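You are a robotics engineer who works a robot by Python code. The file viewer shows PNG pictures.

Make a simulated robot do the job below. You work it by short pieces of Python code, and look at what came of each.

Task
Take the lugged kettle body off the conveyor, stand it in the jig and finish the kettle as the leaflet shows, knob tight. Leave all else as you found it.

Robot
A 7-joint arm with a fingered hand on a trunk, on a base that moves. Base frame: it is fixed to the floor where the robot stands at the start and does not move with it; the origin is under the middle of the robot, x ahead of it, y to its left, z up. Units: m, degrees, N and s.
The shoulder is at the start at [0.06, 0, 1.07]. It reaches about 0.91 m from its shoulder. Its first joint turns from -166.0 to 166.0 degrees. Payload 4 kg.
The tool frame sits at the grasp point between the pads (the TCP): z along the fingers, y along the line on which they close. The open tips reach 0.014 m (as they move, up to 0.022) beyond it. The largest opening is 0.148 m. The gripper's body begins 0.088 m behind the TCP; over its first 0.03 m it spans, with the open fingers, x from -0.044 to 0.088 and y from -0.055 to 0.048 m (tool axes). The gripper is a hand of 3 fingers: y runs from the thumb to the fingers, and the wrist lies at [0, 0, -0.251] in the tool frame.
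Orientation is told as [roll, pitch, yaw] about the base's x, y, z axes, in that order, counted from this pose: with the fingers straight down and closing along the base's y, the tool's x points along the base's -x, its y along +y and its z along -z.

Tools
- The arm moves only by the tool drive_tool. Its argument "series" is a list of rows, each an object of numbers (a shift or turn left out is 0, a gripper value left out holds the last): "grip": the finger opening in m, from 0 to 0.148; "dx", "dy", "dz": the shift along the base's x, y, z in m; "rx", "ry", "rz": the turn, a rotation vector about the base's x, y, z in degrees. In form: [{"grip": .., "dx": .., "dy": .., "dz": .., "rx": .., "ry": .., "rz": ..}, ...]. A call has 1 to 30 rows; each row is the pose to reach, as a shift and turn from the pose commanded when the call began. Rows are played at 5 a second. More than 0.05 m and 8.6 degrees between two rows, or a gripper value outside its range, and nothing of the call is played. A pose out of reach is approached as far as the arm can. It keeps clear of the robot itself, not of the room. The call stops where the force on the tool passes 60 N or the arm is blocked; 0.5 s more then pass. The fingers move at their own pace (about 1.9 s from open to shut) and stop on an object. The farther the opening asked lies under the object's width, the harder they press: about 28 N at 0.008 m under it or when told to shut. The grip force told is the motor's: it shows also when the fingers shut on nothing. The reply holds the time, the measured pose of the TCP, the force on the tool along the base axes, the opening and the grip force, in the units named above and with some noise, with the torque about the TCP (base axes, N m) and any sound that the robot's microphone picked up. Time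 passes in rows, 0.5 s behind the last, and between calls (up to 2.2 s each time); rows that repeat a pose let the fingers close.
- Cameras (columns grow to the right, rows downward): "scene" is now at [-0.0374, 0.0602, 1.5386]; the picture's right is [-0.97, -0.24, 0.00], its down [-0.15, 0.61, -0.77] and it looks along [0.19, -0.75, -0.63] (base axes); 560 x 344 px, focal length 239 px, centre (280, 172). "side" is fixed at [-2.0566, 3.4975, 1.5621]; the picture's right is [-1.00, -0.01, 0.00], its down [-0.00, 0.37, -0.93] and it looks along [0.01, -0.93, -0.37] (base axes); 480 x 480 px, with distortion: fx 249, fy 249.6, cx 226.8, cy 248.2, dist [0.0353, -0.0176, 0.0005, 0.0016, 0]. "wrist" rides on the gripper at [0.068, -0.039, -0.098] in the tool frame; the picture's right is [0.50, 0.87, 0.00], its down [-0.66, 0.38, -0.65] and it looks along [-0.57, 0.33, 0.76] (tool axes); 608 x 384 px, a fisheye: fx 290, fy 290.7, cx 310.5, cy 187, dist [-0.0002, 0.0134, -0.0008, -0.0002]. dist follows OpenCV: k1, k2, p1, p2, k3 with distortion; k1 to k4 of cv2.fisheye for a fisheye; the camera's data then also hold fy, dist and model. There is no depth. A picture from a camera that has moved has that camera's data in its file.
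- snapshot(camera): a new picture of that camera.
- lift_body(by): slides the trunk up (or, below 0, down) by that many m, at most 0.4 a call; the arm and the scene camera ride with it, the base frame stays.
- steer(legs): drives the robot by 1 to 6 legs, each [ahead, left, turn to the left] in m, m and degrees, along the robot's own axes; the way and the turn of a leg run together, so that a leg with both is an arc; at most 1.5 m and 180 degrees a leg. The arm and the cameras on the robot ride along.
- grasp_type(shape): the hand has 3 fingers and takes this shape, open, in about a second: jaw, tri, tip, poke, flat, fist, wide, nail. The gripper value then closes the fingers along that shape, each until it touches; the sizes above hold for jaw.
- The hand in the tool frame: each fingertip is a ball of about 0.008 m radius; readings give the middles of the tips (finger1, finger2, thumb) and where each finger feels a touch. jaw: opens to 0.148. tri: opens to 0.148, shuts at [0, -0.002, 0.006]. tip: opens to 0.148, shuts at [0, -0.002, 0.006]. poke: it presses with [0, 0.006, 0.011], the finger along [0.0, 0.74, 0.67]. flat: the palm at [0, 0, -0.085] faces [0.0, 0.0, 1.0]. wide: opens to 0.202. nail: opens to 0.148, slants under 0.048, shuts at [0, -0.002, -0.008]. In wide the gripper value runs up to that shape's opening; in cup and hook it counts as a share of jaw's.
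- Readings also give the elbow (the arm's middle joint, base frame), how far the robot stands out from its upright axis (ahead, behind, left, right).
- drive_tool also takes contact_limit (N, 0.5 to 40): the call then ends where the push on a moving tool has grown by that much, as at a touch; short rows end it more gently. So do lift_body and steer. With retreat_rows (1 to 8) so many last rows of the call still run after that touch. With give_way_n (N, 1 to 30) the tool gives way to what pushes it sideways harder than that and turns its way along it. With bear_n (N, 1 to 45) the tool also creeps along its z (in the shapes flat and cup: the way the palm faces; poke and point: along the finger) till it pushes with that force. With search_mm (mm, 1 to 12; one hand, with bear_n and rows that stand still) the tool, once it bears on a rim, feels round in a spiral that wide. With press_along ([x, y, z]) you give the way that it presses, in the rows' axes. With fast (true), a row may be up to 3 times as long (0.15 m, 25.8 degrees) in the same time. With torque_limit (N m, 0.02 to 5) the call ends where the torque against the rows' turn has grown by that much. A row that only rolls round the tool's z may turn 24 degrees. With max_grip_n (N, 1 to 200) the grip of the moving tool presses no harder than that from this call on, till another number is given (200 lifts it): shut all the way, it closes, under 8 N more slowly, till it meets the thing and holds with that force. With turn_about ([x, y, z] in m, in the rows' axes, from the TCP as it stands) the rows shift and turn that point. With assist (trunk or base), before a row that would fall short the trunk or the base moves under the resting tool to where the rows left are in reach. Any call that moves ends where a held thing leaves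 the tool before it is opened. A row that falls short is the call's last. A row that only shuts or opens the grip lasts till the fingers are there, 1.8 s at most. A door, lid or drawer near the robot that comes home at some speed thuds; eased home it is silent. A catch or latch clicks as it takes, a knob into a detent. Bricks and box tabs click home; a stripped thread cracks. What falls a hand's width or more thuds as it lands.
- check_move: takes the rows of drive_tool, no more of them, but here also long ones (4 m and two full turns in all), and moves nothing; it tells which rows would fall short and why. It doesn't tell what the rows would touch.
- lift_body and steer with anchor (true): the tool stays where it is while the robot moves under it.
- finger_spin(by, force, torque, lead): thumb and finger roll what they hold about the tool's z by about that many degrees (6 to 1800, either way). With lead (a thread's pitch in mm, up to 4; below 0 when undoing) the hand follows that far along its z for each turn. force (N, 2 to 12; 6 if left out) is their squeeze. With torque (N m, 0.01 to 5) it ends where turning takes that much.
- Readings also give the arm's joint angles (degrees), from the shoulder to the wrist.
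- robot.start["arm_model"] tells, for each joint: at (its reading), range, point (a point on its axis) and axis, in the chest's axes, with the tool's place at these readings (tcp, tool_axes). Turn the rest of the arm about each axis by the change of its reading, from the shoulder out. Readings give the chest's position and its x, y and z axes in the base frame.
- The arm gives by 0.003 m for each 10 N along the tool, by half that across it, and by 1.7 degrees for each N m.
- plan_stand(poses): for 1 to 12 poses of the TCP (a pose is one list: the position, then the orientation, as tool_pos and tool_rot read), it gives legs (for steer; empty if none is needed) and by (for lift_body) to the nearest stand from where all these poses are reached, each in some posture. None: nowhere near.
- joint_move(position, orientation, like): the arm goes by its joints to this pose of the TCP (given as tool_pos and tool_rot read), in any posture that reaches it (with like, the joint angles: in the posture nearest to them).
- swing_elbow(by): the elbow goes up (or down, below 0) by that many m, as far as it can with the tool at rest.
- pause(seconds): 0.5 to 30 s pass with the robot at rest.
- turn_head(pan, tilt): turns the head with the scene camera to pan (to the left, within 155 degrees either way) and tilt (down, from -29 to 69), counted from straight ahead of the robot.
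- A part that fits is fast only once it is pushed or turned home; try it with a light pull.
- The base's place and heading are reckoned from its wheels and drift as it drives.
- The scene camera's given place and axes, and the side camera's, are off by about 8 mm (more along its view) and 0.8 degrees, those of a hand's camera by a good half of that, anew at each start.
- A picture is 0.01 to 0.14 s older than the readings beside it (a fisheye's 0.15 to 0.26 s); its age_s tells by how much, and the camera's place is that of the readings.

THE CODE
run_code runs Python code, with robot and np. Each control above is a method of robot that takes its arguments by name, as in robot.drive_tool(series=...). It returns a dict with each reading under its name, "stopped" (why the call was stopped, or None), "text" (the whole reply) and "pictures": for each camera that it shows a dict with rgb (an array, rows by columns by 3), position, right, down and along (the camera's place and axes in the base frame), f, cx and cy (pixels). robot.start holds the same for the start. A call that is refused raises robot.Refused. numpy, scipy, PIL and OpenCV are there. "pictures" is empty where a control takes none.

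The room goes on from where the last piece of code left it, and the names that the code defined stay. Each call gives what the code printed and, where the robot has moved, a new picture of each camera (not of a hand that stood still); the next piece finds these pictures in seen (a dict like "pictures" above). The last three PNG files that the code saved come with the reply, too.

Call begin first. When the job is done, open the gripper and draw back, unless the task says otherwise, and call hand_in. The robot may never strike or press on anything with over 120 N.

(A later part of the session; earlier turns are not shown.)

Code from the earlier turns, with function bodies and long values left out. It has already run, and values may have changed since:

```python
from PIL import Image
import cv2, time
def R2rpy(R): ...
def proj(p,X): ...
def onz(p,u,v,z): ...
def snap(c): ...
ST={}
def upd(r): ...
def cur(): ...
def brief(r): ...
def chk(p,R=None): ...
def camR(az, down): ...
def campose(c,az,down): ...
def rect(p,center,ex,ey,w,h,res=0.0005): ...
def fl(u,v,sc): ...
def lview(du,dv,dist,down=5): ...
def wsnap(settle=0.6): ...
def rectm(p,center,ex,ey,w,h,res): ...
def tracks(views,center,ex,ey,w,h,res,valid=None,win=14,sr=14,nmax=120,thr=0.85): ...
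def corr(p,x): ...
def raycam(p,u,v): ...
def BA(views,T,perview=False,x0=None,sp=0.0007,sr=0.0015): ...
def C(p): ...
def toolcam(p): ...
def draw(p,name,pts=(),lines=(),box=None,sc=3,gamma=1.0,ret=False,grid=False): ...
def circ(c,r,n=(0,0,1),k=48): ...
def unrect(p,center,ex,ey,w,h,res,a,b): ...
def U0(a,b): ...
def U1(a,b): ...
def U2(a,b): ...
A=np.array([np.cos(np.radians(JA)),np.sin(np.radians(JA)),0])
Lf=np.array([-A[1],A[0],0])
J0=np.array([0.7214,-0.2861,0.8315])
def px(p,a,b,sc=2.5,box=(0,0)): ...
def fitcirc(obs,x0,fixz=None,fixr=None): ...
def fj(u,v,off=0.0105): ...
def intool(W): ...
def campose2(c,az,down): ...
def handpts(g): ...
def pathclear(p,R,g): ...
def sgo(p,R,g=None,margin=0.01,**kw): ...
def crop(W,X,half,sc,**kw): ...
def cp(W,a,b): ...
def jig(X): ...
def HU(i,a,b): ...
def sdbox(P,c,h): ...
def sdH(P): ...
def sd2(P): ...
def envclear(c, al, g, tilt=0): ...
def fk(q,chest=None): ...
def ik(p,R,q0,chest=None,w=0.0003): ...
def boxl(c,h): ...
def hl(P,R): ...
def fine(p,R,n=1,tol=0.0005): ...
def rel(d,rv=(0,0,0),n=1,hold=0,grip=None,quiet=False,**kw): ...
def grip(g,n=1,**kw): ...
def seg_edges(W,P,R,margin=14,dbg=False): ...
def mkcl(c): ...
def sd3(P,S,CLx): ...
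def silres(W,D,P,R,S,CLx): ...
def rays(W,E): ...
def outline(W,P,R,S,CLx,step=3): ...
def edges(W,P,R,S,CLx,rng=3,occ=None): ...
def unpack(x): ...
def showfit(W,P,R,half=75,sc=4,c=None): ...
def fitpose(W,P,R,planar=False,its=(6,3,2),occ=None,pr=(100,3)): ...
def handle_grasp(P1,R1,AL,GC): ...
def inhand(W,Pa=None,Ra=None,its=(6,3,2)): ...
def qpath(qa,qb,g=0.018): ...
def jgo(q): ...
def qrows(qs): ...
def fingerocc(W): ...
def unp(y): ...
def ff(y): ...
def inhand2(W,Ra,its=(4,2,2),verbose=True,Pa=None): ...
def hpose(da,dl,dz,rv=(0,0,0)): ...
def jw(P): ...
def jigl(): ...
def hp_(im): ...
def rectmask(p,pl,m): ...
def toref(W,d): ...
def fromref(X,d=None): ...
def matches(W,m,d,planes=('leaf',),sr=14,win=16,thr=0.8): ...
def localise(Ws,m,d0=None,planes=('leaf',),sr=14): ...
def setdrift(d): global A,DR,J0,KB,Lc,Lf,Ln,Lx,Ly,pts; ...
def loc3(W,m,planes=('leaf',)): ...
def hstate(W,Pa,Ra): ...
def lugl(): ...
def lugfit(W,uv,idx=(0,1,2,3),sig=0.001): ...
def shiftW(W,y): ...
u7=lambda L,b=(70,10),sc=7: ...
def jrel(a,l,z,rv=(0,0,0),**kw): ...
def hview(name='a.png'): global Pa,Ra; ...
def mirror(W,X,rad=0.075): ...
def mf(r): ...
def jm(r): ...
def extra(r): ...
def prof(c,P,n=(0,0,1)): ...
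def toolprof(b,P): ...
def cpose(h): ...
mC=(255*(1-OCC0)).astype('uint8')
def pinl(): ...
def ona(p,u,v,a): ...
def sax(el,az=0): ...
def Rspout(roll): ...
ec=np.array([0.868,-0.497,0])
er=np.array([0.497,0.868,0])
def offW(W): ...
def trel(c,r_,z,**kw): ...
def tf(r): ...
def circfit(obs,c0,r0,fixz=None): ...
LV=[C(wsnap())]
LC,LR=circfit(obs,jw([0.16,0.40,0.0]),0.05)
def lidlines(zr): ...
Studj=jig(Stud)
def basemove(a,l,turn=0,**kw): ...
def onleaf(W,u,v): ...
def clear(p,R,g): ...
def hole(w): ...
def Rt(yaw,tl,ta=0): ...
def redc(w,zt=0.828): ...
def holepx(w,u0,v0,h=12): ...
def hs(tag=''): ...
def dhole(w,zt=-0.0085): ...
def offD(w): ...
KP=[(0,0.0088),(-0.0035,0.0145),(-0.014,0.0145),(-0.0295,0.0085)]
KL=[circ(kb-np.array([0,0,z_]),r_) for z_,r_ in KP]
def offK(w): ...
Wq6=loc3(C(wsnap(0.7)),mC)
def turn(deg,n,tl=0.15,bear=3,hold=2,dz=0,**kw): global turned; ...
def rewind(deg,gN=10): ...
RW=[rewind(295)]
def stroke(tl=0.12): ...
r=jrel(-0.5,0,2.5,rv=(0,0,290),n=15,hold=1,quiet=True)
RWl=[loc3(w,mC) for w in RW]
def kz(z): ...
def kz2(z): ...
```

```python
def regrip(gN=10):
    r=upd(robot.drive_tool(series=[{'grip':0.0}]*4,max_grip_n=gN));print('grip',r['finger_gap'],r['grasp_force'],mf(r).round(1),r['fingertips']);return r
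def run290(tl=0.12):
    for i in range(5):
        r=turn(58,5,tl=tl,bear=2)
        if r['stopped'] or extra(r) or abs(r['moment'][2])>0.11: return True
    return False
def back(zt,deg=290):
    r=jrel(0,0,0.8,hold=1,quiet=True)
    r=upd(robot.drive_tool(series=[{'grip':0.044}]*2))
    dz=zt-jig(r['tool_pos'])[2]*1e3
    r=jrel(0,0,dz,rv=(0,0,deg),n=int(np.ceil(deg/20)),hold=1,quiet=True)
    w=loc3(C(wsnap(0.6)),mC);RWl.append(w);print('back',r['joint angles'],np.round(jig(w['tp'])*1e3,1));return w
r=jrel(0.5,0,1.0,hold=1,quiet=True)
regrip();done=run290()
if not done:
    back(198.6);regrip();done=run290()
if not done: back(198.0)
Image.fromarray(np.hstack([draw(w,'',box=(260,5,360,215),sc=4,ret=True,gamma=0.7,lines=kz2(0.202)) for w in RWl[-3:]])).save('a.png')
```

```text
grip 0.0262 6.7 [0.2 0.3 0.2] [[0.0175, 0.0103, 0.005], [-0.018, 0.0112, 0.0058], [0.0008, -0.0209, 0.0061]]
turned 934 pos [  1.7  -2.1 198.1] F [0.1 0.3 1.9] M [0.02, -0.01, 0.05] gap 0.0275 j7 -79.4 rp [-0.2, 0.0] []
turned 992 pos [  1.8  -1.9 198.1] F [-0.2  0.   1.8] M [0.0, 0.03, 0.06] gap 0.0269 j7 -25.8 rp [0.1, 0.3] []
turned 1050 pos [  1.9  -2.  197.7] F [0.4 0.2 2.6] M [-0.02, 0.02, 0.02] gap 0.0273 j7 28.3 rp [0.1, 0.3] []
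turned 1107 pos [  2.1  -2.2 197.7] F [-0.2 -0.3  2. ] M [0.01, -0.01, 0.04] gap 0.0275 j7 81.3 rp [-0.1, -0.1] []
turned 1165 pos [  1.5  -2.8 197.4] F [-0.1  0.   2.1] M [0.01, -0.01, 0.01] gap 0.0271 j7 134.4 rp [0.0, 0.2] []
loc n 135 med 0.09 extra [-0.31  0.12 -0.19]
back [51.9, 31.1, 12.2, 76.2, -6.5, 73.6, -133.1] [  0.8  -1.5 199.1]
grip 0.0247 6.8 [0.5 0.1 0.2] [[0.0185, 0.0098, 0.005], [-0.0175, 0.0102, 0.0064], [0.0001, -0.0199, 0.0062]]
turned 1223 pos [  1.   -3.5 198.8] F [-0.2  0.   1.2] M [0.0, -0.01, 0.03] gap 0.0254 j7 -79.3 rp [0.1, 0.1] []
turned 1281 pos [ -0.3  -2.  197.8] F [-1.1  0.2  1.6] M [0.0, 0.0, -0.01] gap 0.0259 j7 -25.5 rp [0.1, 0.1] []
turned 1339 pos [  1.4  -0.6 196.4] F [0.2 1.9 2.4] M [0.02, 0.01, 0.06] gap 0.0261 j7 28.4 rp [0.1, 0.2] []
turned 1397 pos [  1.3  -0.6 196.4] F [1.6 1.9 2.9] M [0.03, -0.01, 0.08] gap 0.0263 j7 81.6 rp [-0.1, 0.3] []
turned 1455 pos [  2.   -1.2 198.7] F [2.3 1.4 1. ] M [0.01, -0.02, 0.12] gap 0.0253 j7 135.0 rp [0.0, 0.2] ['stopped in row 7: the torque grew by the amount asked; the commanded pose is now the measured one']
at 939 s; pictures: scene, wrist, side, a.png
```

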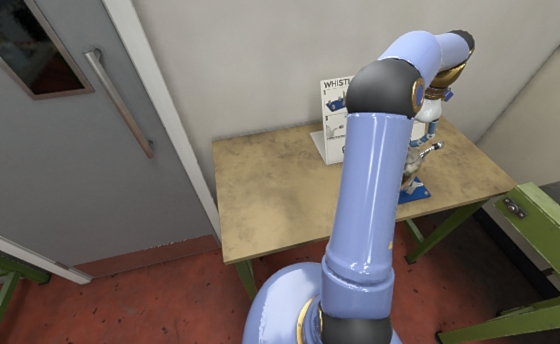

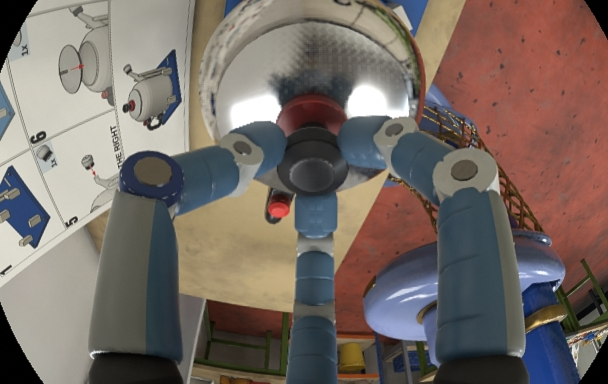

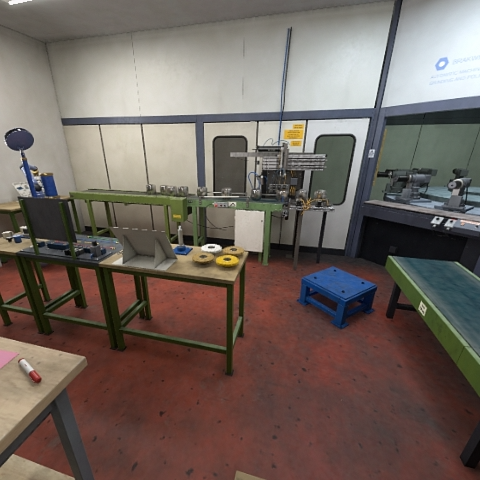

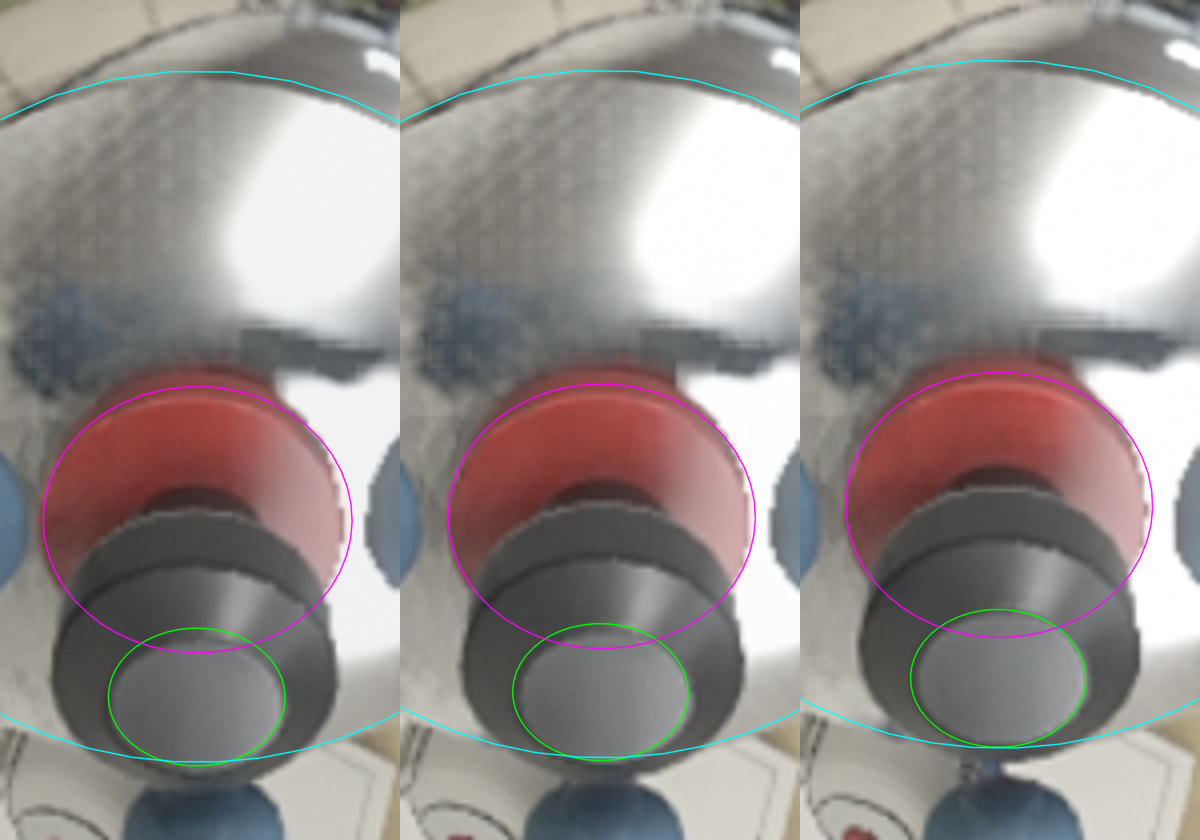

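```python
r=upd(robot.drive_tool(series=[{'grip':0.044}]*2));brief(r)
dj=np.array([1.0,-2.2,197.5])-jig(r['tool_pos'])*1e3
r=jrel(*dj,rv=(0,0,290),n=15,hold=1,quiet=True)
w=loc3(C(wsnap(0.6)),mC);RWl.append(w);print('back',r['joint angles'],np.round(jig(w['tp'])*1e3,1),R2rpy(w['tR']))
Image.fromarray(np.hstack([draw(w,'',box=(260,5,360,215),sc=4,ret=True,gamma=0.7,lines=kz2(0.199)) for w in [RWl[0]]+RWl[-2:]])).save('a.png')
Image.fromarray(np.vstack([draw(w,'',box=(60,0,480,210),sc=2.5,ret=True,gamma=0.8) for w in [RWl[0],RWl[-1]]])).save('b.png')
```

```text
t 940.7 pos [0.7253, -0.282, 1.0281] rot [-0.1, 0.2, 60.0] F [0.5, -0.6, -0.4] M [0.0, 0.01, 0.02] gap 0.0434 gf 0.1 stop None
   >> mean force: [0.87, 0.58, 0.24]
   >> joints allow a turn about the tool's z of: [50.0, -360.0]
loc n 136 med 0.09 extra [-0.56  1.35 -0.61]
back [52.1, 31.4, 12.7, 75.8, -7.0, 73.8, -132.7] [  1.1  -2.2 197.8] [  0.0625   0.1659 -10.2749]
at 945 s; pictures: scene, wrist, side, a.png, b.png
```

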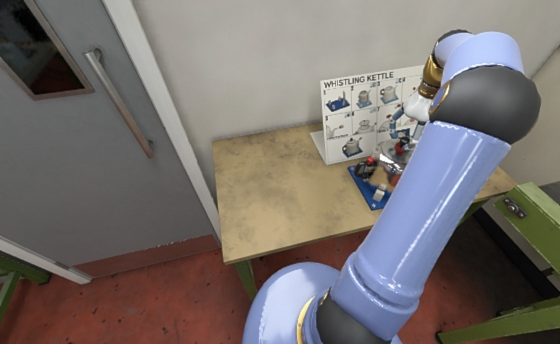

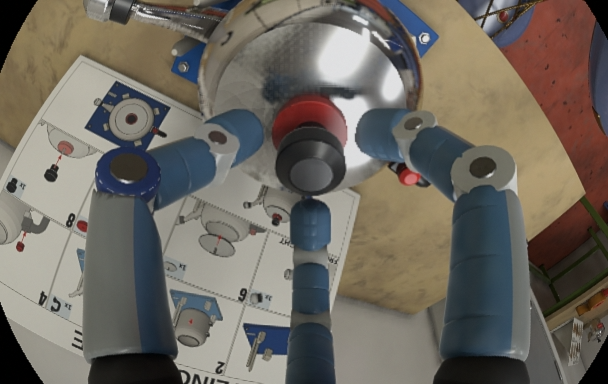

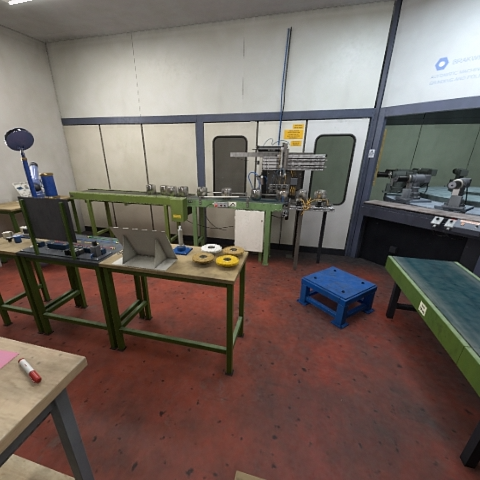

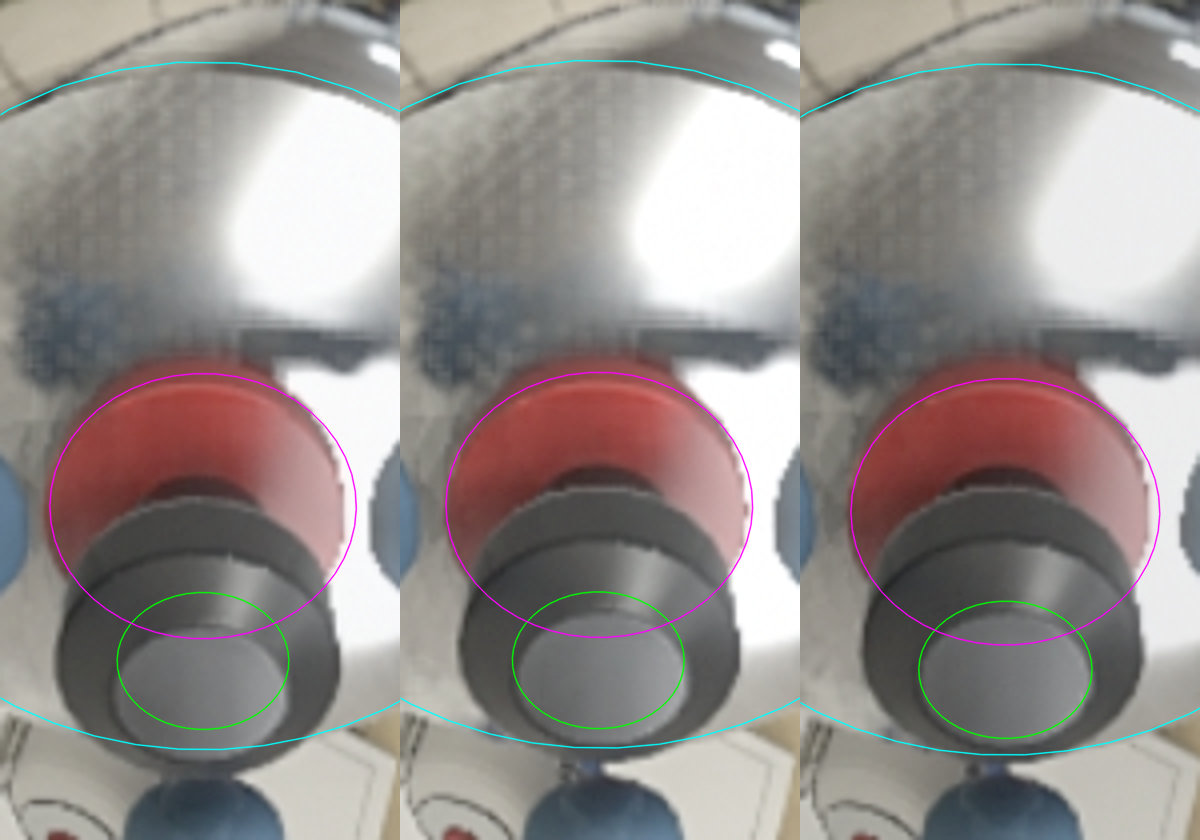

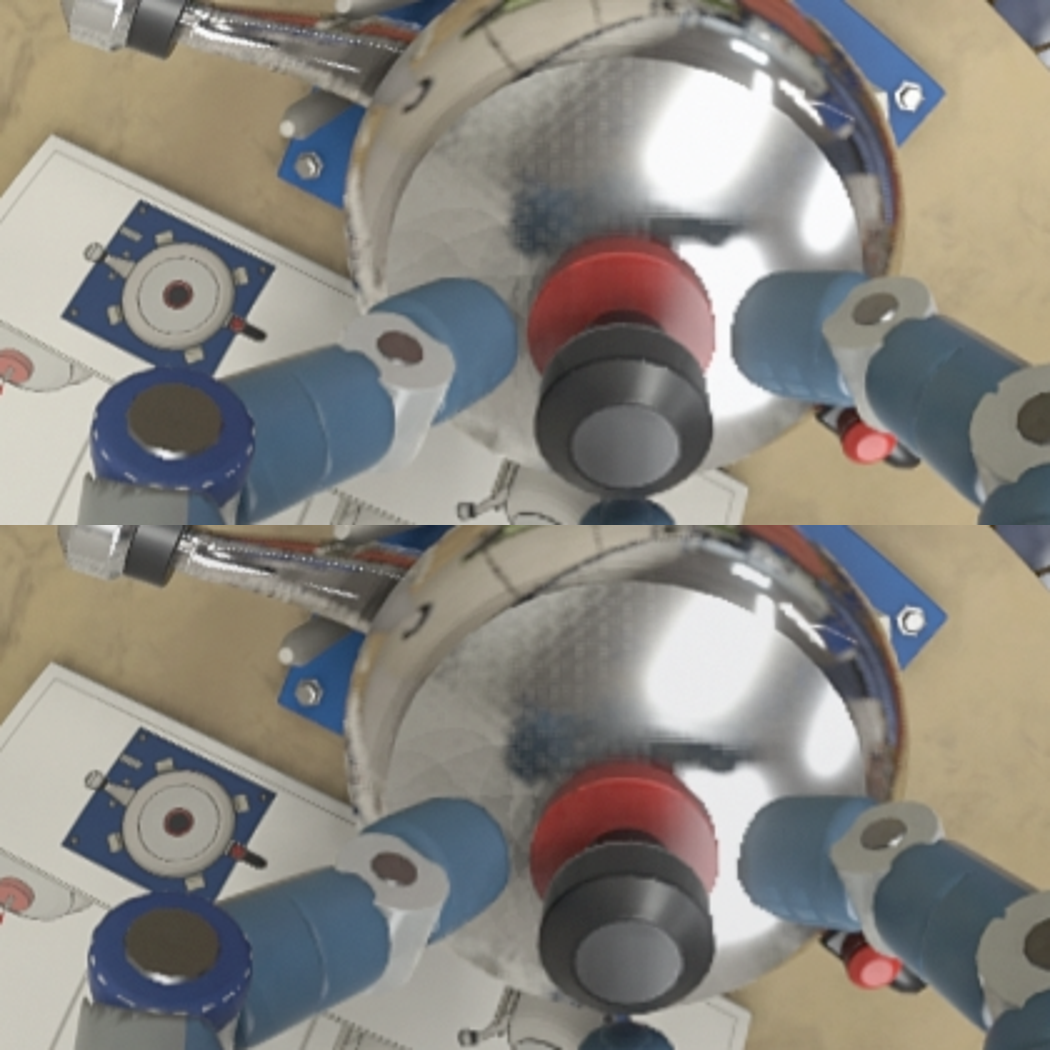

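```python
regrip(20)
def mom(n=3):
    M=[];F=[]
    for i in range(n):
        r=upd(robot.pause(seconds=0.5));M.append(r['moment']);F.append(mf(r))
    return np.mean(M,0),np.mean(F,0)
def capaz():
    w=C(wsnap(0.5));im=np.asarray(w['rgb']).astype(float);u,v=proj(w,jw([0,0.088,0.135]))[0].astype(int)
    sub=im[max(v-22,0):v+22,u-22:u+22];m=(sub[...,0]>1.6*sub[...,1])&(sub[...,0]>150)
    if m.sum()<10: return None,w
    yy_,xx_=np.nonzero(m);X=jig(onz(w,xx_.mean()+u-22,yy_.mean()+max(v-22,0),J0[2]+0.135));return np.round(X[:2]*1e3,1),w
M,F=mom();print('start',M.round(3),F.round(1),capaz()[0])
TL=[]
for i in range(12):
    r=rel([0,0,0],rv=(0,0,-5),n=2,hold=1,quiet=True,torque_limit=0.25)
    M,F=mom(2);c_,w=capaz();TL.append(w)
    print(r['tool_rot'][2],'Mz',M[2].round(3),'first',r['moment'][2],'F',F.round(1),'cap',c_,r['finger_gap'],extra(r),ST['fingertips'][2])
    if r['stopped'] or extra(r) or M[2]>0.28: break
```

```text
grip 0.0258 19.5 [ 0.6 -0.1  0.1] [[0.0181, 0.0107, 0.0047], [-0.0161, 0.0096, 0.0054], [0.0005, -0.0191, 0.0048]]
start [-0.027 -0.003  0.007] [ 0.5 -0.3  0.3] None
-15.0 Mz 0.125 first 0.09 F [ 1.2 -0.3 -0. ] cap None 0.0255 [] [0.0004, -0.0188, 0.0065]
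-19.9 Mz 0.185 first 0.23 F [1.7 0.4 0.1] cap None 0.0255 [] [0.0004, -0.0188, 0.0065]
-24.6 Mz 0.175 first 0.18 F [1.7 0.3 0. ] cap None 0.0253 [] [0.0004, -0.0188, 0.0065]
-29.4 Mz 0.19 first 0.21 F [1.5 0.1 0. ] cap [-0.4 88.1] 0.0253 [] [0.0004, -0.0188, 0.0065]
-34.7 Mz 0.165 first 0.21 F [ 2.4 -0.5 -0. ] cap [ 3.2 87.9] 0.0252 [] [0.0004, -0.0188, 0.0065]
-39.5 Mz 0.175 first 0.23 F [ 1.8  0.  -0.3] cap [ 5.8 88.2] 0.0252 [] [0.0004, -0.0188, 0.0065]
-44.7 Mz 0.195 first 0.19 F [ 1.6 -0.3 -0.1] cap [ 5.6 87.4] 0.0258 [] [0.0004, -0.0188, 0.0065]
-49.4 Mz 0.185 first 0.24 F [ 2.1 -0.5 -0.1] cap [ 5.8 88.3] 0.0254 [] [0.0002, -0.0206, 0.0048]
-54.7 Mz 0.175 first 0.22 F [2.  0.1 0. ] cap [ 5.7 88. ] 0.0256 [] [0.0002, -0.0206, 0.0048]
-59.7 Mz 0.215 first 0.25 F [ 2.1 -0.1 -0.4] cap [ 5.4 88. ] 0.0255 [] [0.0002, -0.0206, 0.0048]
-64.5 Mz 0.195 first 0.23 F [ 2.  -0.4  0.2] cap [ 5.6 87.4] 0.0256 [] [0.0002, -0.0206, 0.0048]
-69.6 Mz 0.215 first 0.27 F [ 2.3 -0.6 -0.2] cap [ 5.5 88.8] 0.0259 [] [0.0002, -0.0206, 0.0048]
at 980 s; pictures: scene, wrist, side
```

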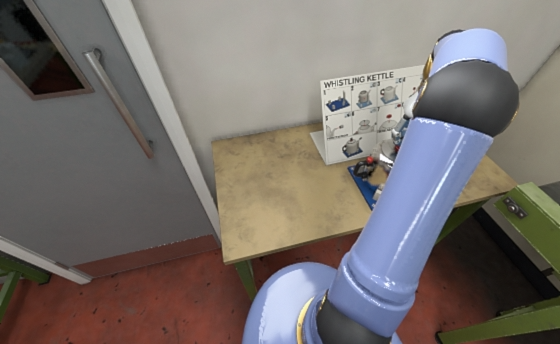

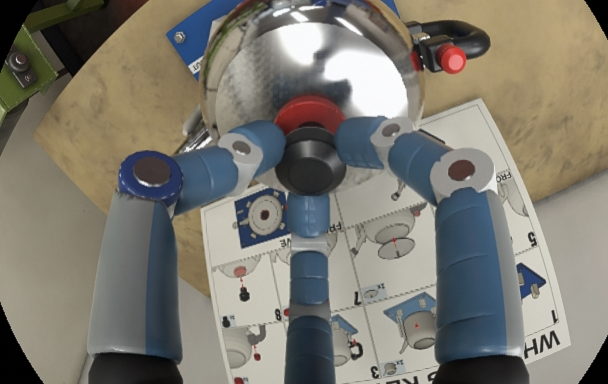

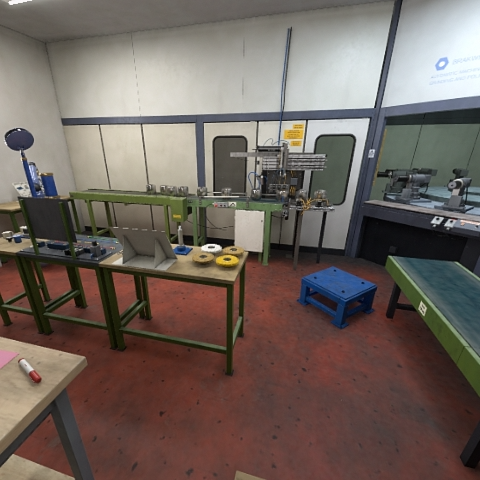

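```python
regrip(28)
M,F=mom(3);print('start',M.round(3),F.round(1),ST['grasp_force'])
for i in range(6):
    r=rel([0,0,0],rv=(0,0,-5),n=2,hold=1,quiet=True,torque_limit=0.25)
    M,F=mom(2);c_,w=capaz();TL.append(w)
    print(r['tool_rot'][2],'Mz',M[2].round(3),'first',r['moment'][2],'F',F.round(1),'cap',c_,r['finger_gap'],r['grasp_force'],extra(r),ST['touch'])
    if r['stopped'] or extra(r) or M[2]>0.36: break
Image.fromarray(np.hstack([crop(toolcam(w),[0,0,0.008],45,6,gamma=0.55) for w in (TL[5],TL[11],TL[-1])])).save('a.png')
```

```text
grip 0.0259 28.3 [ 1.4 -0.2 -0.8] [[0.0171, 0.01, 0.0053], [-0.0175, 0.0081, 0.0052], [-0.0004, -0.019, 0.0054]]
start [-0.02  -0.047  0.133] [ 1.  -0.2 -0.9] 28.8
-74.4 Mz 0.19 first 0.24 F [ 1.5 -0.4 -0.6] cap [ 5.3 88.4] 0.0258 28.2 [] [[0.0139, 0.0071, 0.0053], [-0.012, 0.0063, 0.0056], [0.0009, -0.0152, 0.0052]]
-79.5 Mz 0.22 first 0.28 F [ 1.6 -0.1 -0.2] cap [ 6.5 88.6] 0.0253 28.5 [] [[0.0141, 0.0065, 0.0046], [-0.0117, 0.0065, 0.0043], [0.001, -0.0153, 0.0051]]
-84.6 Mz 0.185 first 0.27 F [ 1.9 -0.3 -0.6] cap [ 6.2 88.5] 0.0255 27.8 [] [[0.0142, 0.0075, 0.0049], [-0.0134, 0.0052, 0.0051], [0.0006, -0.0157, 0.0046]]
-89.6 Mz 0.18 first 0.27 F [ 1.6 -1.  -1. ] cap [ 6.3 88.8] 0.0253 28.0 [] [[0.0138, 0.008, 0.0049], [-0.013, 0.0062, 0.0061], [0.0017, -0.0154, 0.0046]]
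-94.5 Mz 0.215 first 0.26 F [ 1.9  0.2 -0.6] cap [ 9.1 86.1] 0.0258 27.8 [] [[0.0137, 0.0069, 0.0053], [-0.0123, 0.0066, 0.006], [0.0014, -0.0152, 0.0049]]
-99.6 Mz 0.235 first 0.27 F [ 1.3 -0.3 -0.4] cap [11.7 84.4] 0.0254 28.7 [] [[0.0141, 0.0071, 0.0049], [-0.0133, 0.0059, 0.0047], [0.001, -0.0148, 0.0057]]
at 1000 s; pictures: scene, wrist, side, a.png
```

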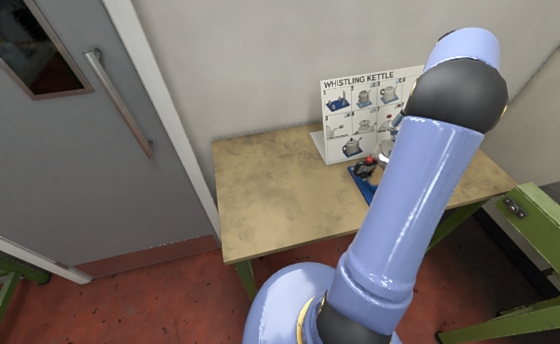

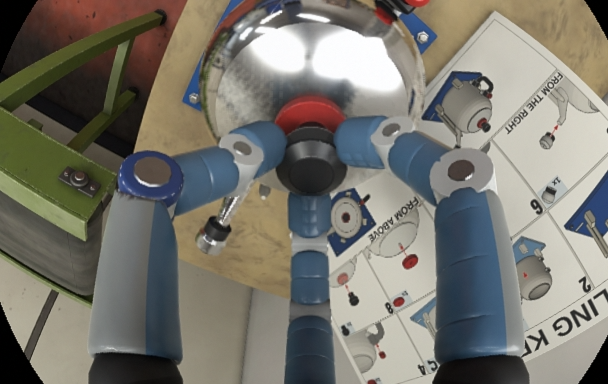

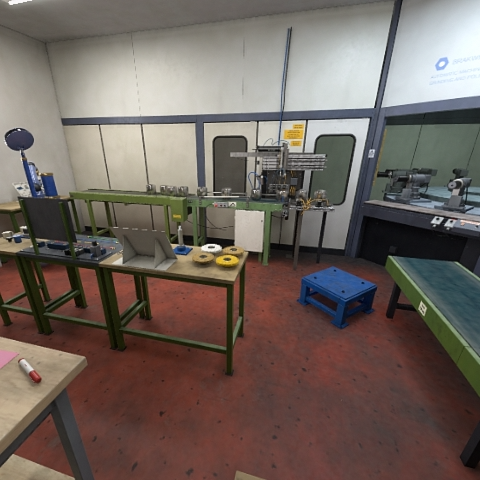

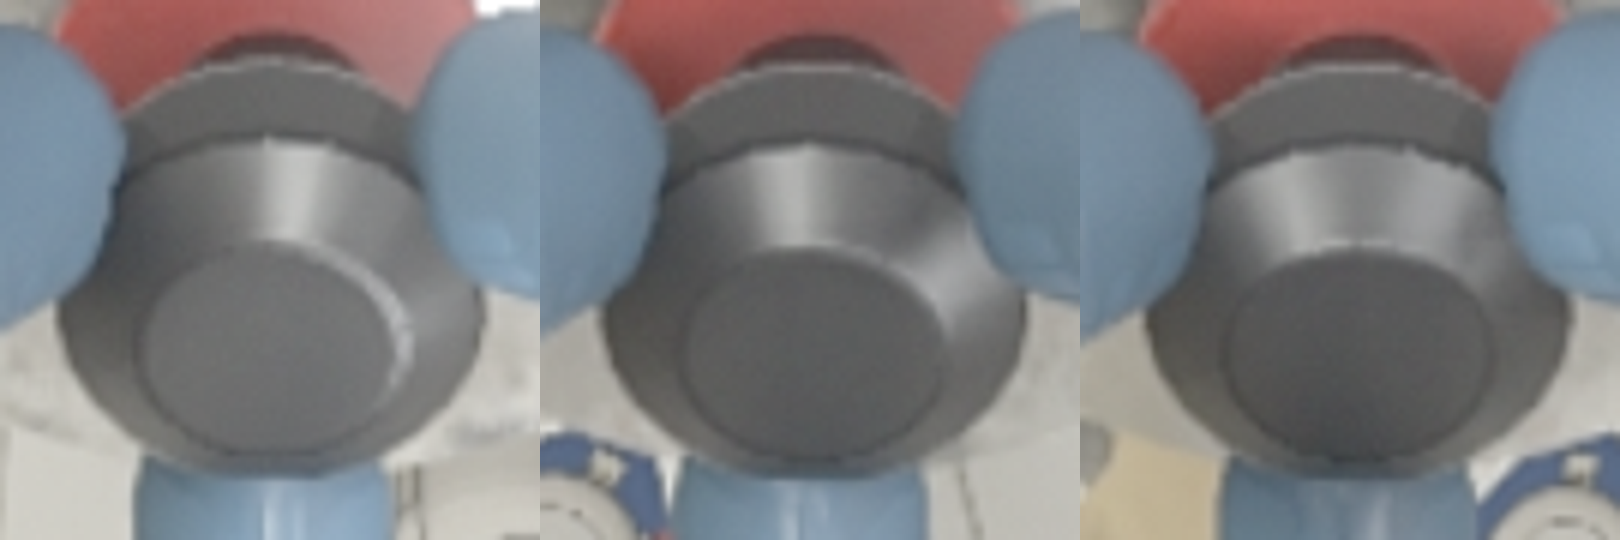

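```python
def unwrap(w,zt=-0.0025,z0=-0.006,z1=-0.0005):
    T_=toolcam(w);th=np.radians(np.linspace(-50,50,400));out=[]
    im=np.asarray(w['rgb']).astype('float32')
    for z_ in np.linspace(0.014,-0.004,72):
        X=0.0147*(np.cos(th)[:,None]*ec+np.sin(th)[:,None]*er)+np.array([0,0,z_]);q=proj(T_,X).astype('float32')
        out.append(cv2.remap(im,q[None,:,0],q[None,:,1],cv2.INTER_CUBIC)[0])
    o=np.array(out).mean(2);o=np.clip((o-10)/(np.percentile(o,95)-10),0,1)**0.7*255;return o.astype('uint8')
U=[unwrap(w) for w in TL]
U=[cv2.putText(u.copy(),str(round(R2rpy(w['tR'])[2])),(2,14),0,0.5,255,1) for u,w in zip(U,TL)]
im=np.hstack([np.vstack(U[:9]),np.vstack(U[9:18])])
Image.fromarray(im).resize((1600,1296),Image.BICUBIC).save('a.png')
```

```text
at 1000 s; pictures: a.png
```

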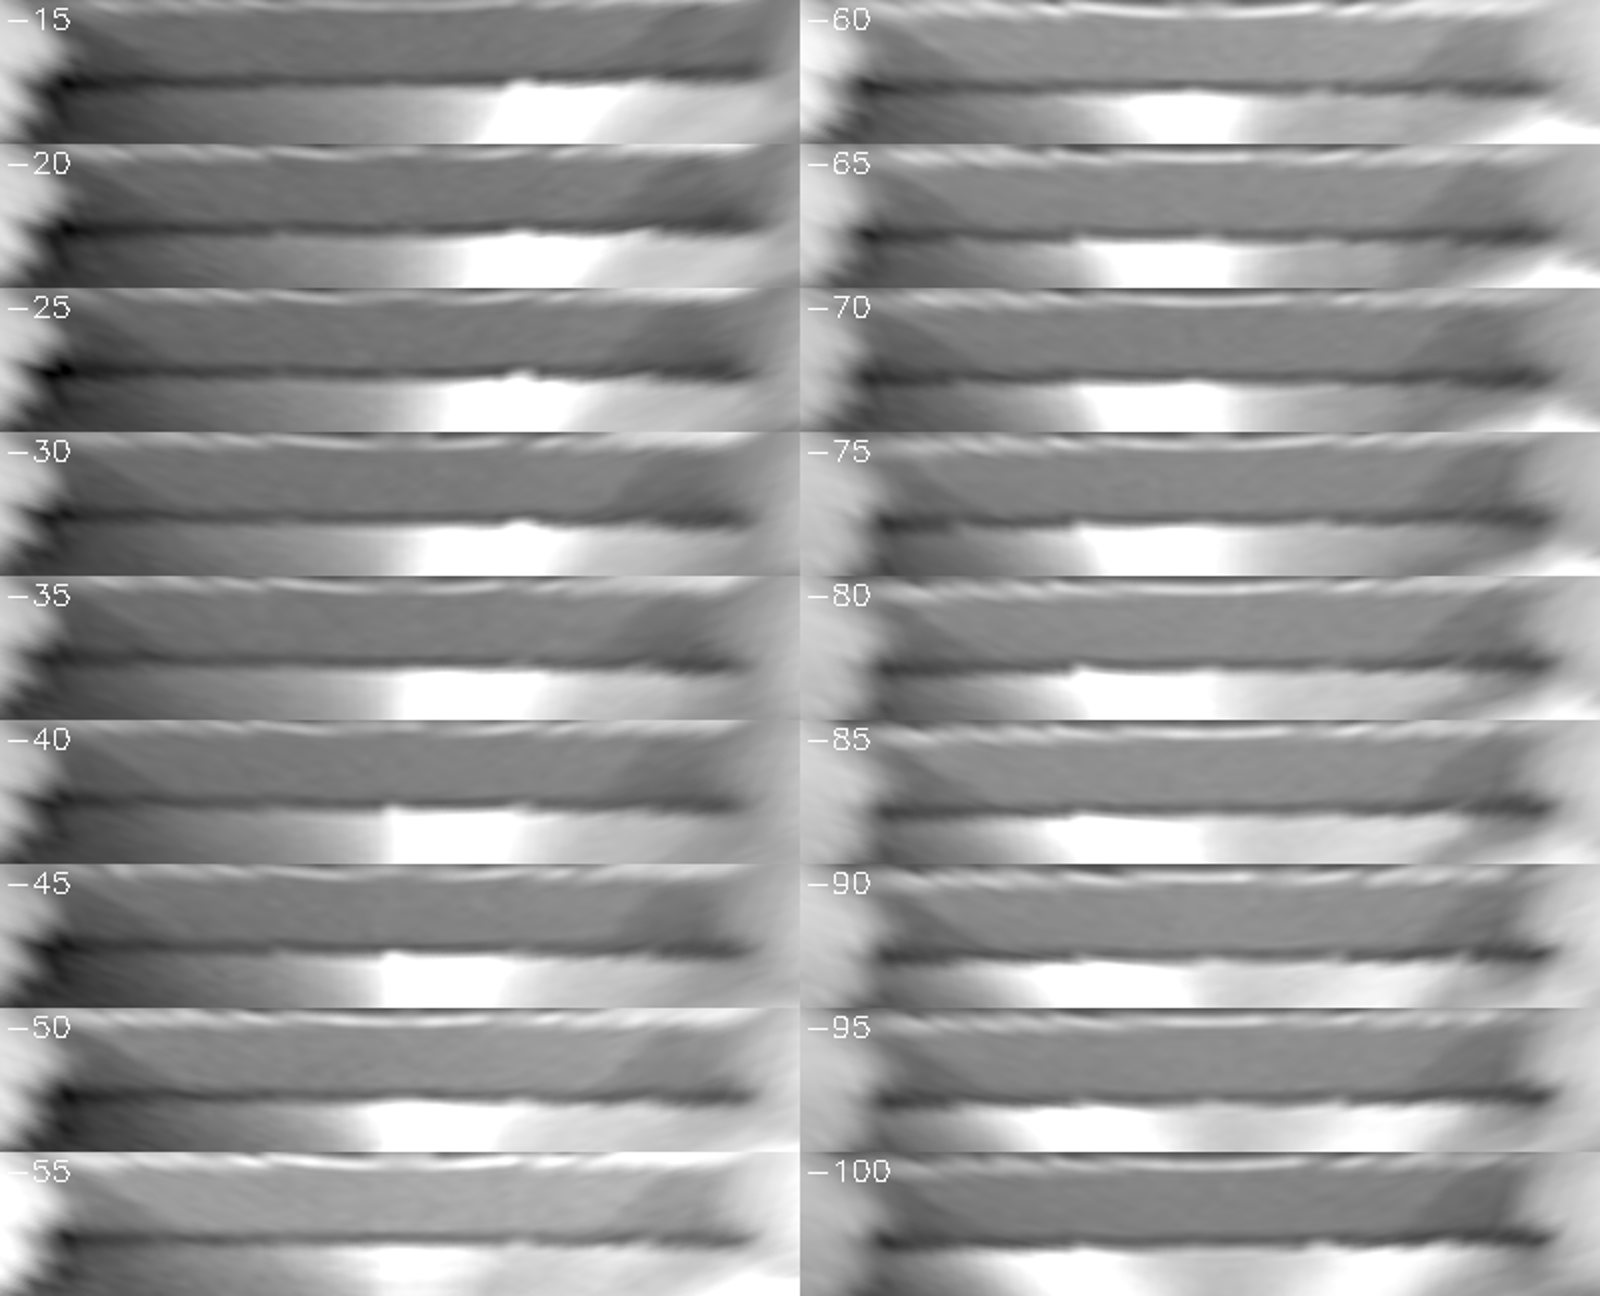

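```python
r=jrel(0,0,-0.6,hold=1,quiet=True)
TL2=[]
def tstep(deg=10,tl=0.25):
    r=rel([0,0,-deg/360*0.001],rv=(0,0,-deg),n=4,quiet=True,torque_limit=tl)
    M,F=mom(1);w=C(wsnap(0.5));TL2.append(w)
    print(r['tool_rot'][2],'first',r['moment'][2],'then',M[2].round(3),ST['moment'][2],'F',F.round(1),r['finger_gap'],r['grasp_force'],'j7',r['joint angles'][6],extra(r));return r,M
for i in range(8):
    r,M=tstep()
    if r['stopped'] or extra(r) or r['moment'][2]>0.38: break
def tiles(L):
    U=[cv2.putText(unwrap(w).copy(),str(round(R2rpy(w['tR'])[2])),(2,14),0,0.5,255,1) for w in L]
    im=np.vstack(U);Image.fromarray(im).resize((im.shape[1]*2,im.shape[0]*2),Image.BICUBIC).save('a.png')
tiles(TL2)
```

```text
-109.5 first 0.31 then 0.25 0.23 F [ 2.3 -1.7 -0. ] 0.0257 27.8 j7 -40.3 []
-119.3 first 0.31 then 0.34 0.27 F [ 2.   0.4 -0.4] 0.0257 27.9 j7 -31.2 []
-129.3 first 0.3 then 0.27 0.24 F [2.1 0.3 0. ] 0.0252 27.9 j7 -21.7 []
-139.3 first 0.33 then 0.24 0.22 F [ 2.1  0.2 -0.7] 0.0254 27.9 j7 -12.7 []
-149.6 first 0.32 then 0.3 0.23 F [ 2.1  0.  -0.6] 0.0248 28.0 j7 -3.1 []
-159.4 first 0.33 then 0.29 0.22 F [ 2.4  0.5 -0. ] 0.0248 28.0 j7 6.0 []
-169.3 first 0.34 then 0.26 0.25 F [ 2.2 -0.5 -0.1] 0.0248 28.0 j7 15.1 []
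-179.8 first 0.07 then -0.05 -0.04 F [1.9 1.1 2. ] 0.0251 27.8 j7 24.8 ['heard: pop']
at 1021 s; pictures: scene, wrist, side, a.png
```

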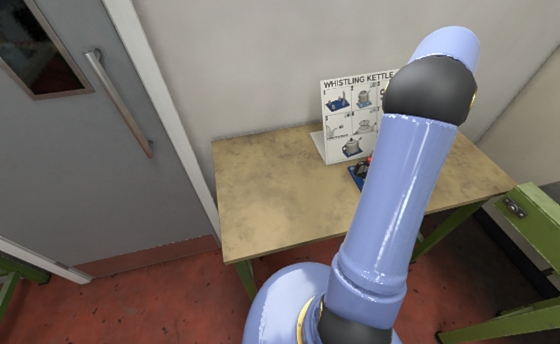

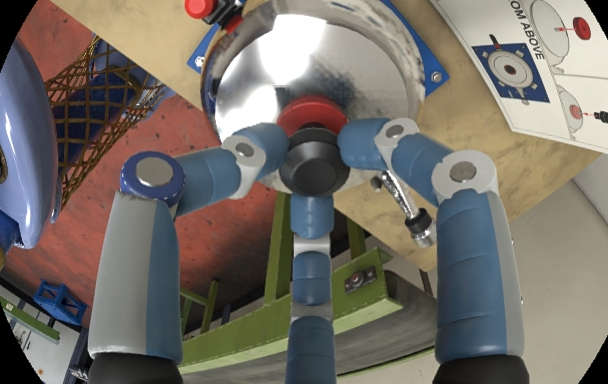

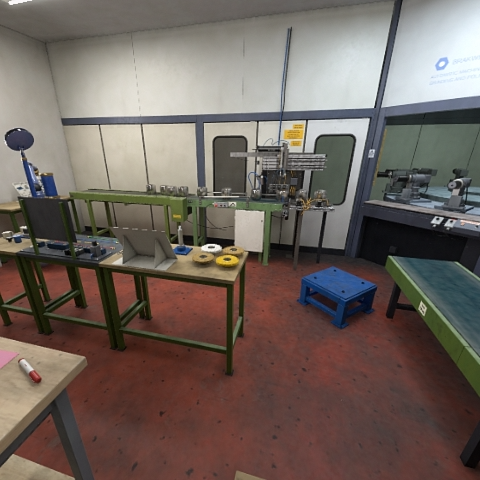

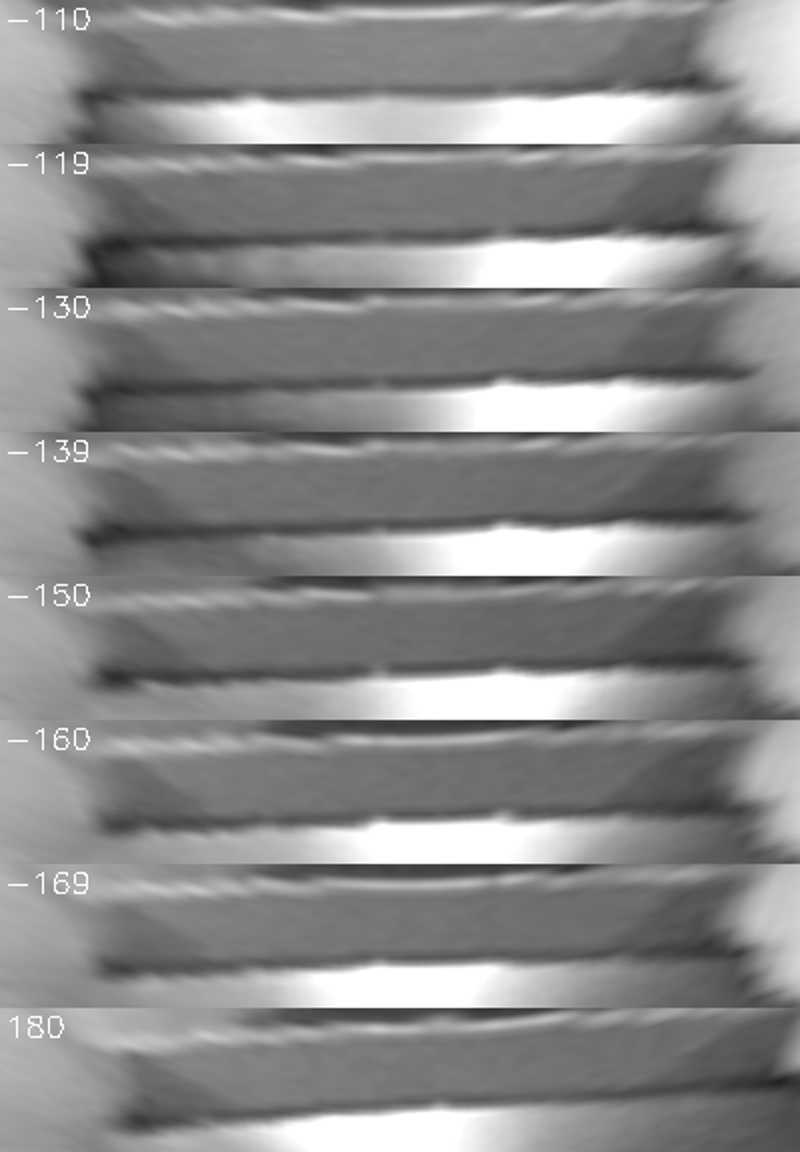

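```python
Wp0=TL2[-1]
for i in range(6):
    r=jrel(0,0,0.7,hold=3,quiet=True)
    f=mf(r);print(f.round(1),r['moment'],np.round(jig(r['tool_pos'])*1e3,1),r['finger_gap'],extra(r))
    if f[2]<-2.5 or extra(r): break
Wp1=C(wsnap(0.6))
Image.fromarray(np.vstack([draw(w,'',box=(160,0,470,210),sc=2.2,ret=True,gamma=0.8) for w in (TL2[-2],Wp0,Wp1)])).save('a.png')
```

```text
[-0.3  0.3 -0.3] [0.04, 0.01, -0.04] [  2.3  -1.4 198. ] 0.0251 []
[-1.   0.3 -3.3] [0.03, 0.02, -0.06] [  1.4  -3.4 197.3] 0.0248 ['heard: snap']
at 1024 s; pictures: scene, wrist, side, a.png
```

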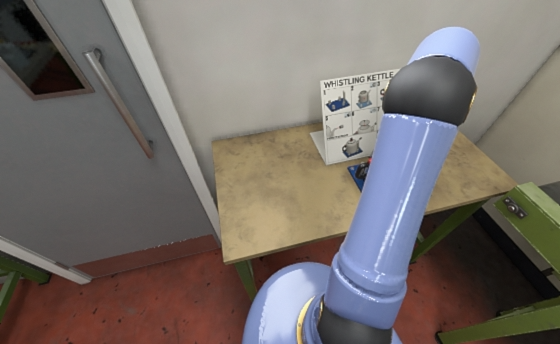

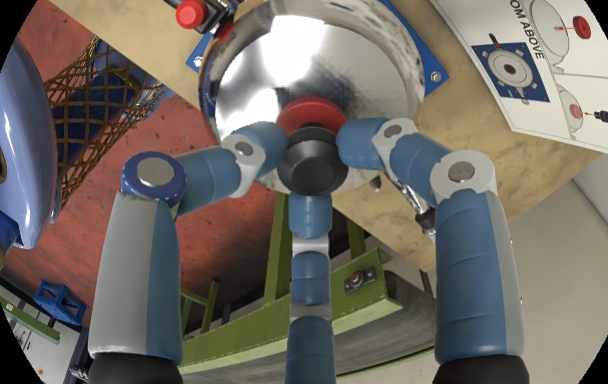

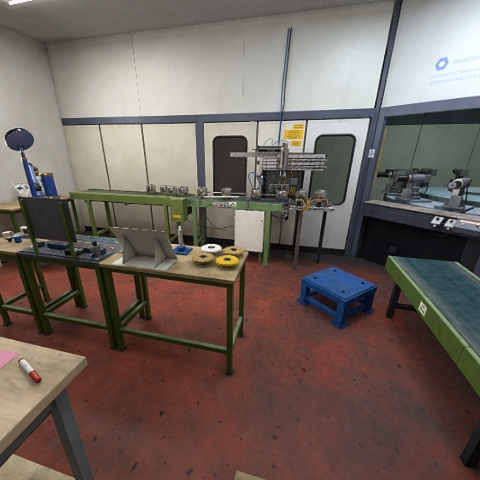

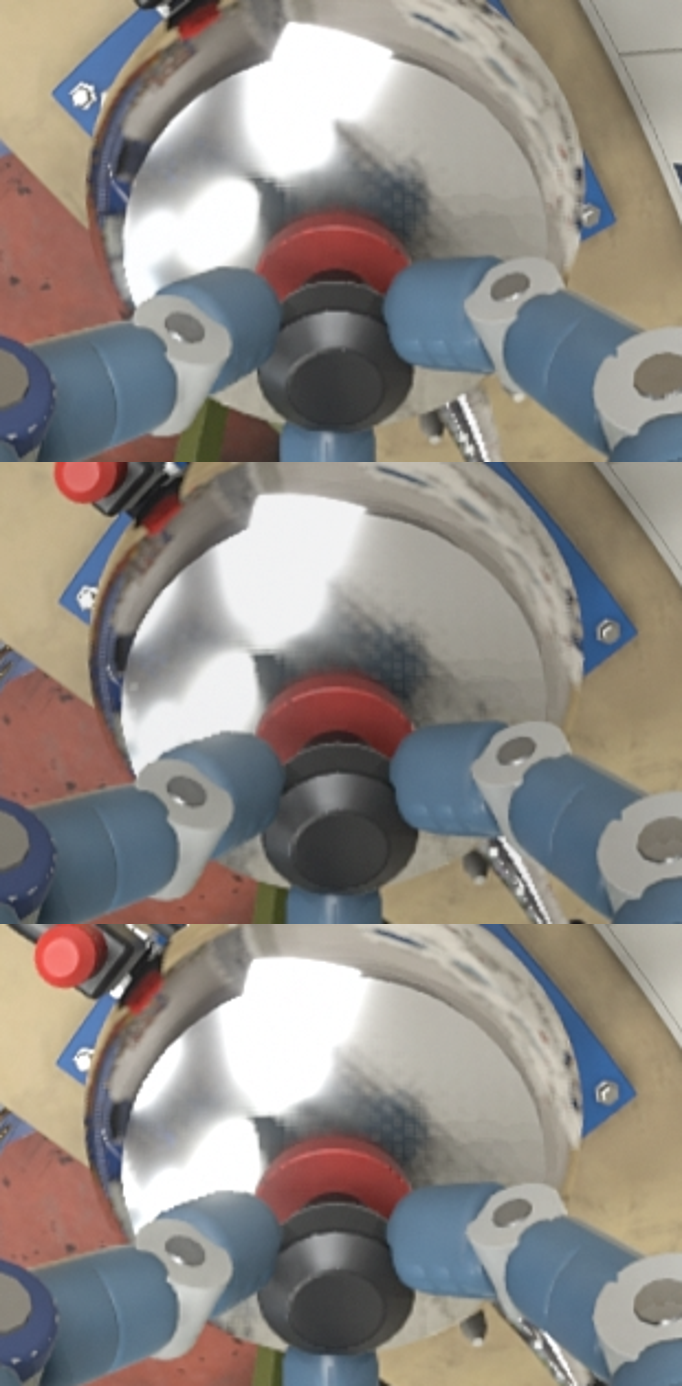

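```python
from scipy.ndimage import map_coordinates,gaussian_filter1d
def rimedge(w,c,r0,az0,span=70,dr=0.003):
    th=np.radians(az0+np.arange(-span,span,0.25));rs=r0+np.linspace(-dr,dr,61)
    X=c+np.stack([rs[None]*np.cos(th)[:,None],rs[None]*np.sin(th)[:,None],0*th[:,None]+0*rs[None]],2)
    q=proj(w,X.reshape(-1,3)).reshape(len(th),len(rs),2);im=np.asarray(w['rgb']).astype(float)
    P=np.stack([map_coordinates(im[...,k],[q[...,1],q[...,0]],order=3,mode='nearest') for k in range(3)],2)
    g=np.linalg.norm(gaussian_filter1d(gaussian_filter1d(P,3,axis=1,order=1),1.5,axis=0),axis=2)
    i=np.clip(g[:,5:-5].argmax(1)+5,1,59);k=np.arange(len(th));a,b,c_=g[k,i-1],g[k,i],g[k,i+1]
    s=np.clip(0.5*(a-c_)/(a-2*b+c_-1e-9),-1,1);return th,(rs[i]+s*(rs[1]-rs[0]))*1e3,b,P
def spec(th,r_,wt,Ns):
    res=r_-gaussian_filter1d(r_,24,mode='nearest');wt=np.minimum(wt,np.median(wt))*(abs(res)<0.35)
    return np.array([(wt*res*np.exp(-1j*N*th)).sum()/wt.sum()*2 for N in Ns])
Ns=np.arange(16,81)
for w in LV:
    th,r_,b,P=rimedge(w,LC,0.053,0,span=180);S_=spec(th,r_,b,Ns);i=np.argsort(-abs(S_))[:3];print(Ns[i],abs(S_[i]).round(3),np.degrees(np.angle(S_[i])).round())
```

```text
[40 38 41] [0.073 0.039 0.034] [ 20. -72. 109.]
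[40 41 32] [0.06  0.031 0.03 ] [17. 25. 16.]
[40 63 31] [0.059 0.026 0.026] [  17. -175.  160.]
[40 30 16] [0.046 0.033 0.032] [ 11.  58. -46.]
at 1024 s; pictures: none, as the robot has not moved
```

```python
def lidphase(w,N=40,c=None,r0=0.053,zj=0.1525,span=65):
    az=R2rpy(w['tR'])[2]+210
    c=jw([0.001,-0.002,zj]) if c is None else c
    th,r_,b,P=rimedge(w,c,r0,az,span=span)
    A_=np.stack([np.ones_like(th),np.cos(th),np.sin(th)],1);wt=np.minimum(b,np.median(b))
    for it in range(4):
        co=np.linalg.lstsq(A_*wt[:,None],r_*wt,rcond=None)[0];res=r_-A_@co;wt=np.minimum(b,np.median(b))*(abs(res)<(1.0 if it<2 else 0.5))
    rr=np.where(wt>0,res,0);S_=spec(th,rr,b*(wt>0)+1e-6,[N])[0];return abs(S_),np.degrees(np.angle(S_)),(wt>0).mean()
for nm,L in (('rew',RWl),('TL',TL),('TL2',TL2+[Wp1])):
    for w in L:
        a_,p_,f_=lidphase(w);print(nm,round(R2rpy(w['tR'])[2]),round(a_,3),round(p_),round(f_,2))
```

```text
rew -10 0.053 -16 0.78
rew -10 0.05 -5 0.84
rew -10 0.058 -13 0.81
rew -10 0.059 0 0.82
rew -10 0.059 -11 0.87
TL -15 0.047 20 0.77
TL -20 0.05 84 0.79
TL -25 0.046 -180 0.83
TL -30 0.057 -155 0.83
TL -35 0.075 -89 0.79
TL -40 0.042 9 0.81
TL -45 0.059 63 0.88
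TL -50 0.067 -178 0.84
TL -55 0.044 -41 0.82
TL -60 0.066 67 0.78
TL -65 0.05 179 0.81
TL -70 0.067 -14 0.84
TL -75 0.053 108 0.82
TL -80 0.068 -57 0.74
TL -85 0.06 59 0.73
TL -90 0.042 -118 0.75
TL -95 0.056 37 0.71
TL -100 0.068 -164 0.73
TL2 -110 0.052 24 0.64
TL2 -119 0.055 -143 0.61
TL2 -130 0.045 111 0.54
TL2 -139 0.071 -77 0.56
TL2 -150 0.081 98 0.5
TL2 -160 0.017 24 0.68
TL2 -169 0.064 -47 0.82
TL2 180 0.063 164 0.8
TL2 180 0.039 -74 0.81
at 1024 s; pictures: none, as the robot has not moved
```

```python
fr=[TL2[-3],TL2[-2],Wp0,Wp1]
ims=[]
for w in fr:
    ims.append(rect(w,jw([0,0,0.135]),-Lf,-A,0.36,0.14,0.0003))
Image.fromarray(np.vstack(ims)[:,:]).resize((900,1400)).save('a.png')
tiles_=[cv2.putText(unwrap(w).copy(),str(round(R2rpy(w['tR'])[2],1)),(2,14),0,0.5,255,1) for w in fr]
Image.fromarray(np.hstack([crop(toolcam(w),[0,0,0.012],45,5,gamma=0.55) for w in fr[1:]])).save('b.png')
for w in fr: print(R2rpy(w['tR']),np.round(jig(w['tp'])*1e3,1))
```

```text
[  -0.2133   -0.0303 -159.5895] [  1.2  -1.3 197.9]
[  -0.1266    0.1436 -169.4274] [  2.1  -1.  197.8]
[ -0.1598   0.2646 179.889 ] [  0.9  -1.6 200.3]
[ -0.2358   0.2052 179.7972] [  1.3  -3.  198.3]
at 1024 s; pictures: a.png, b.png
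```

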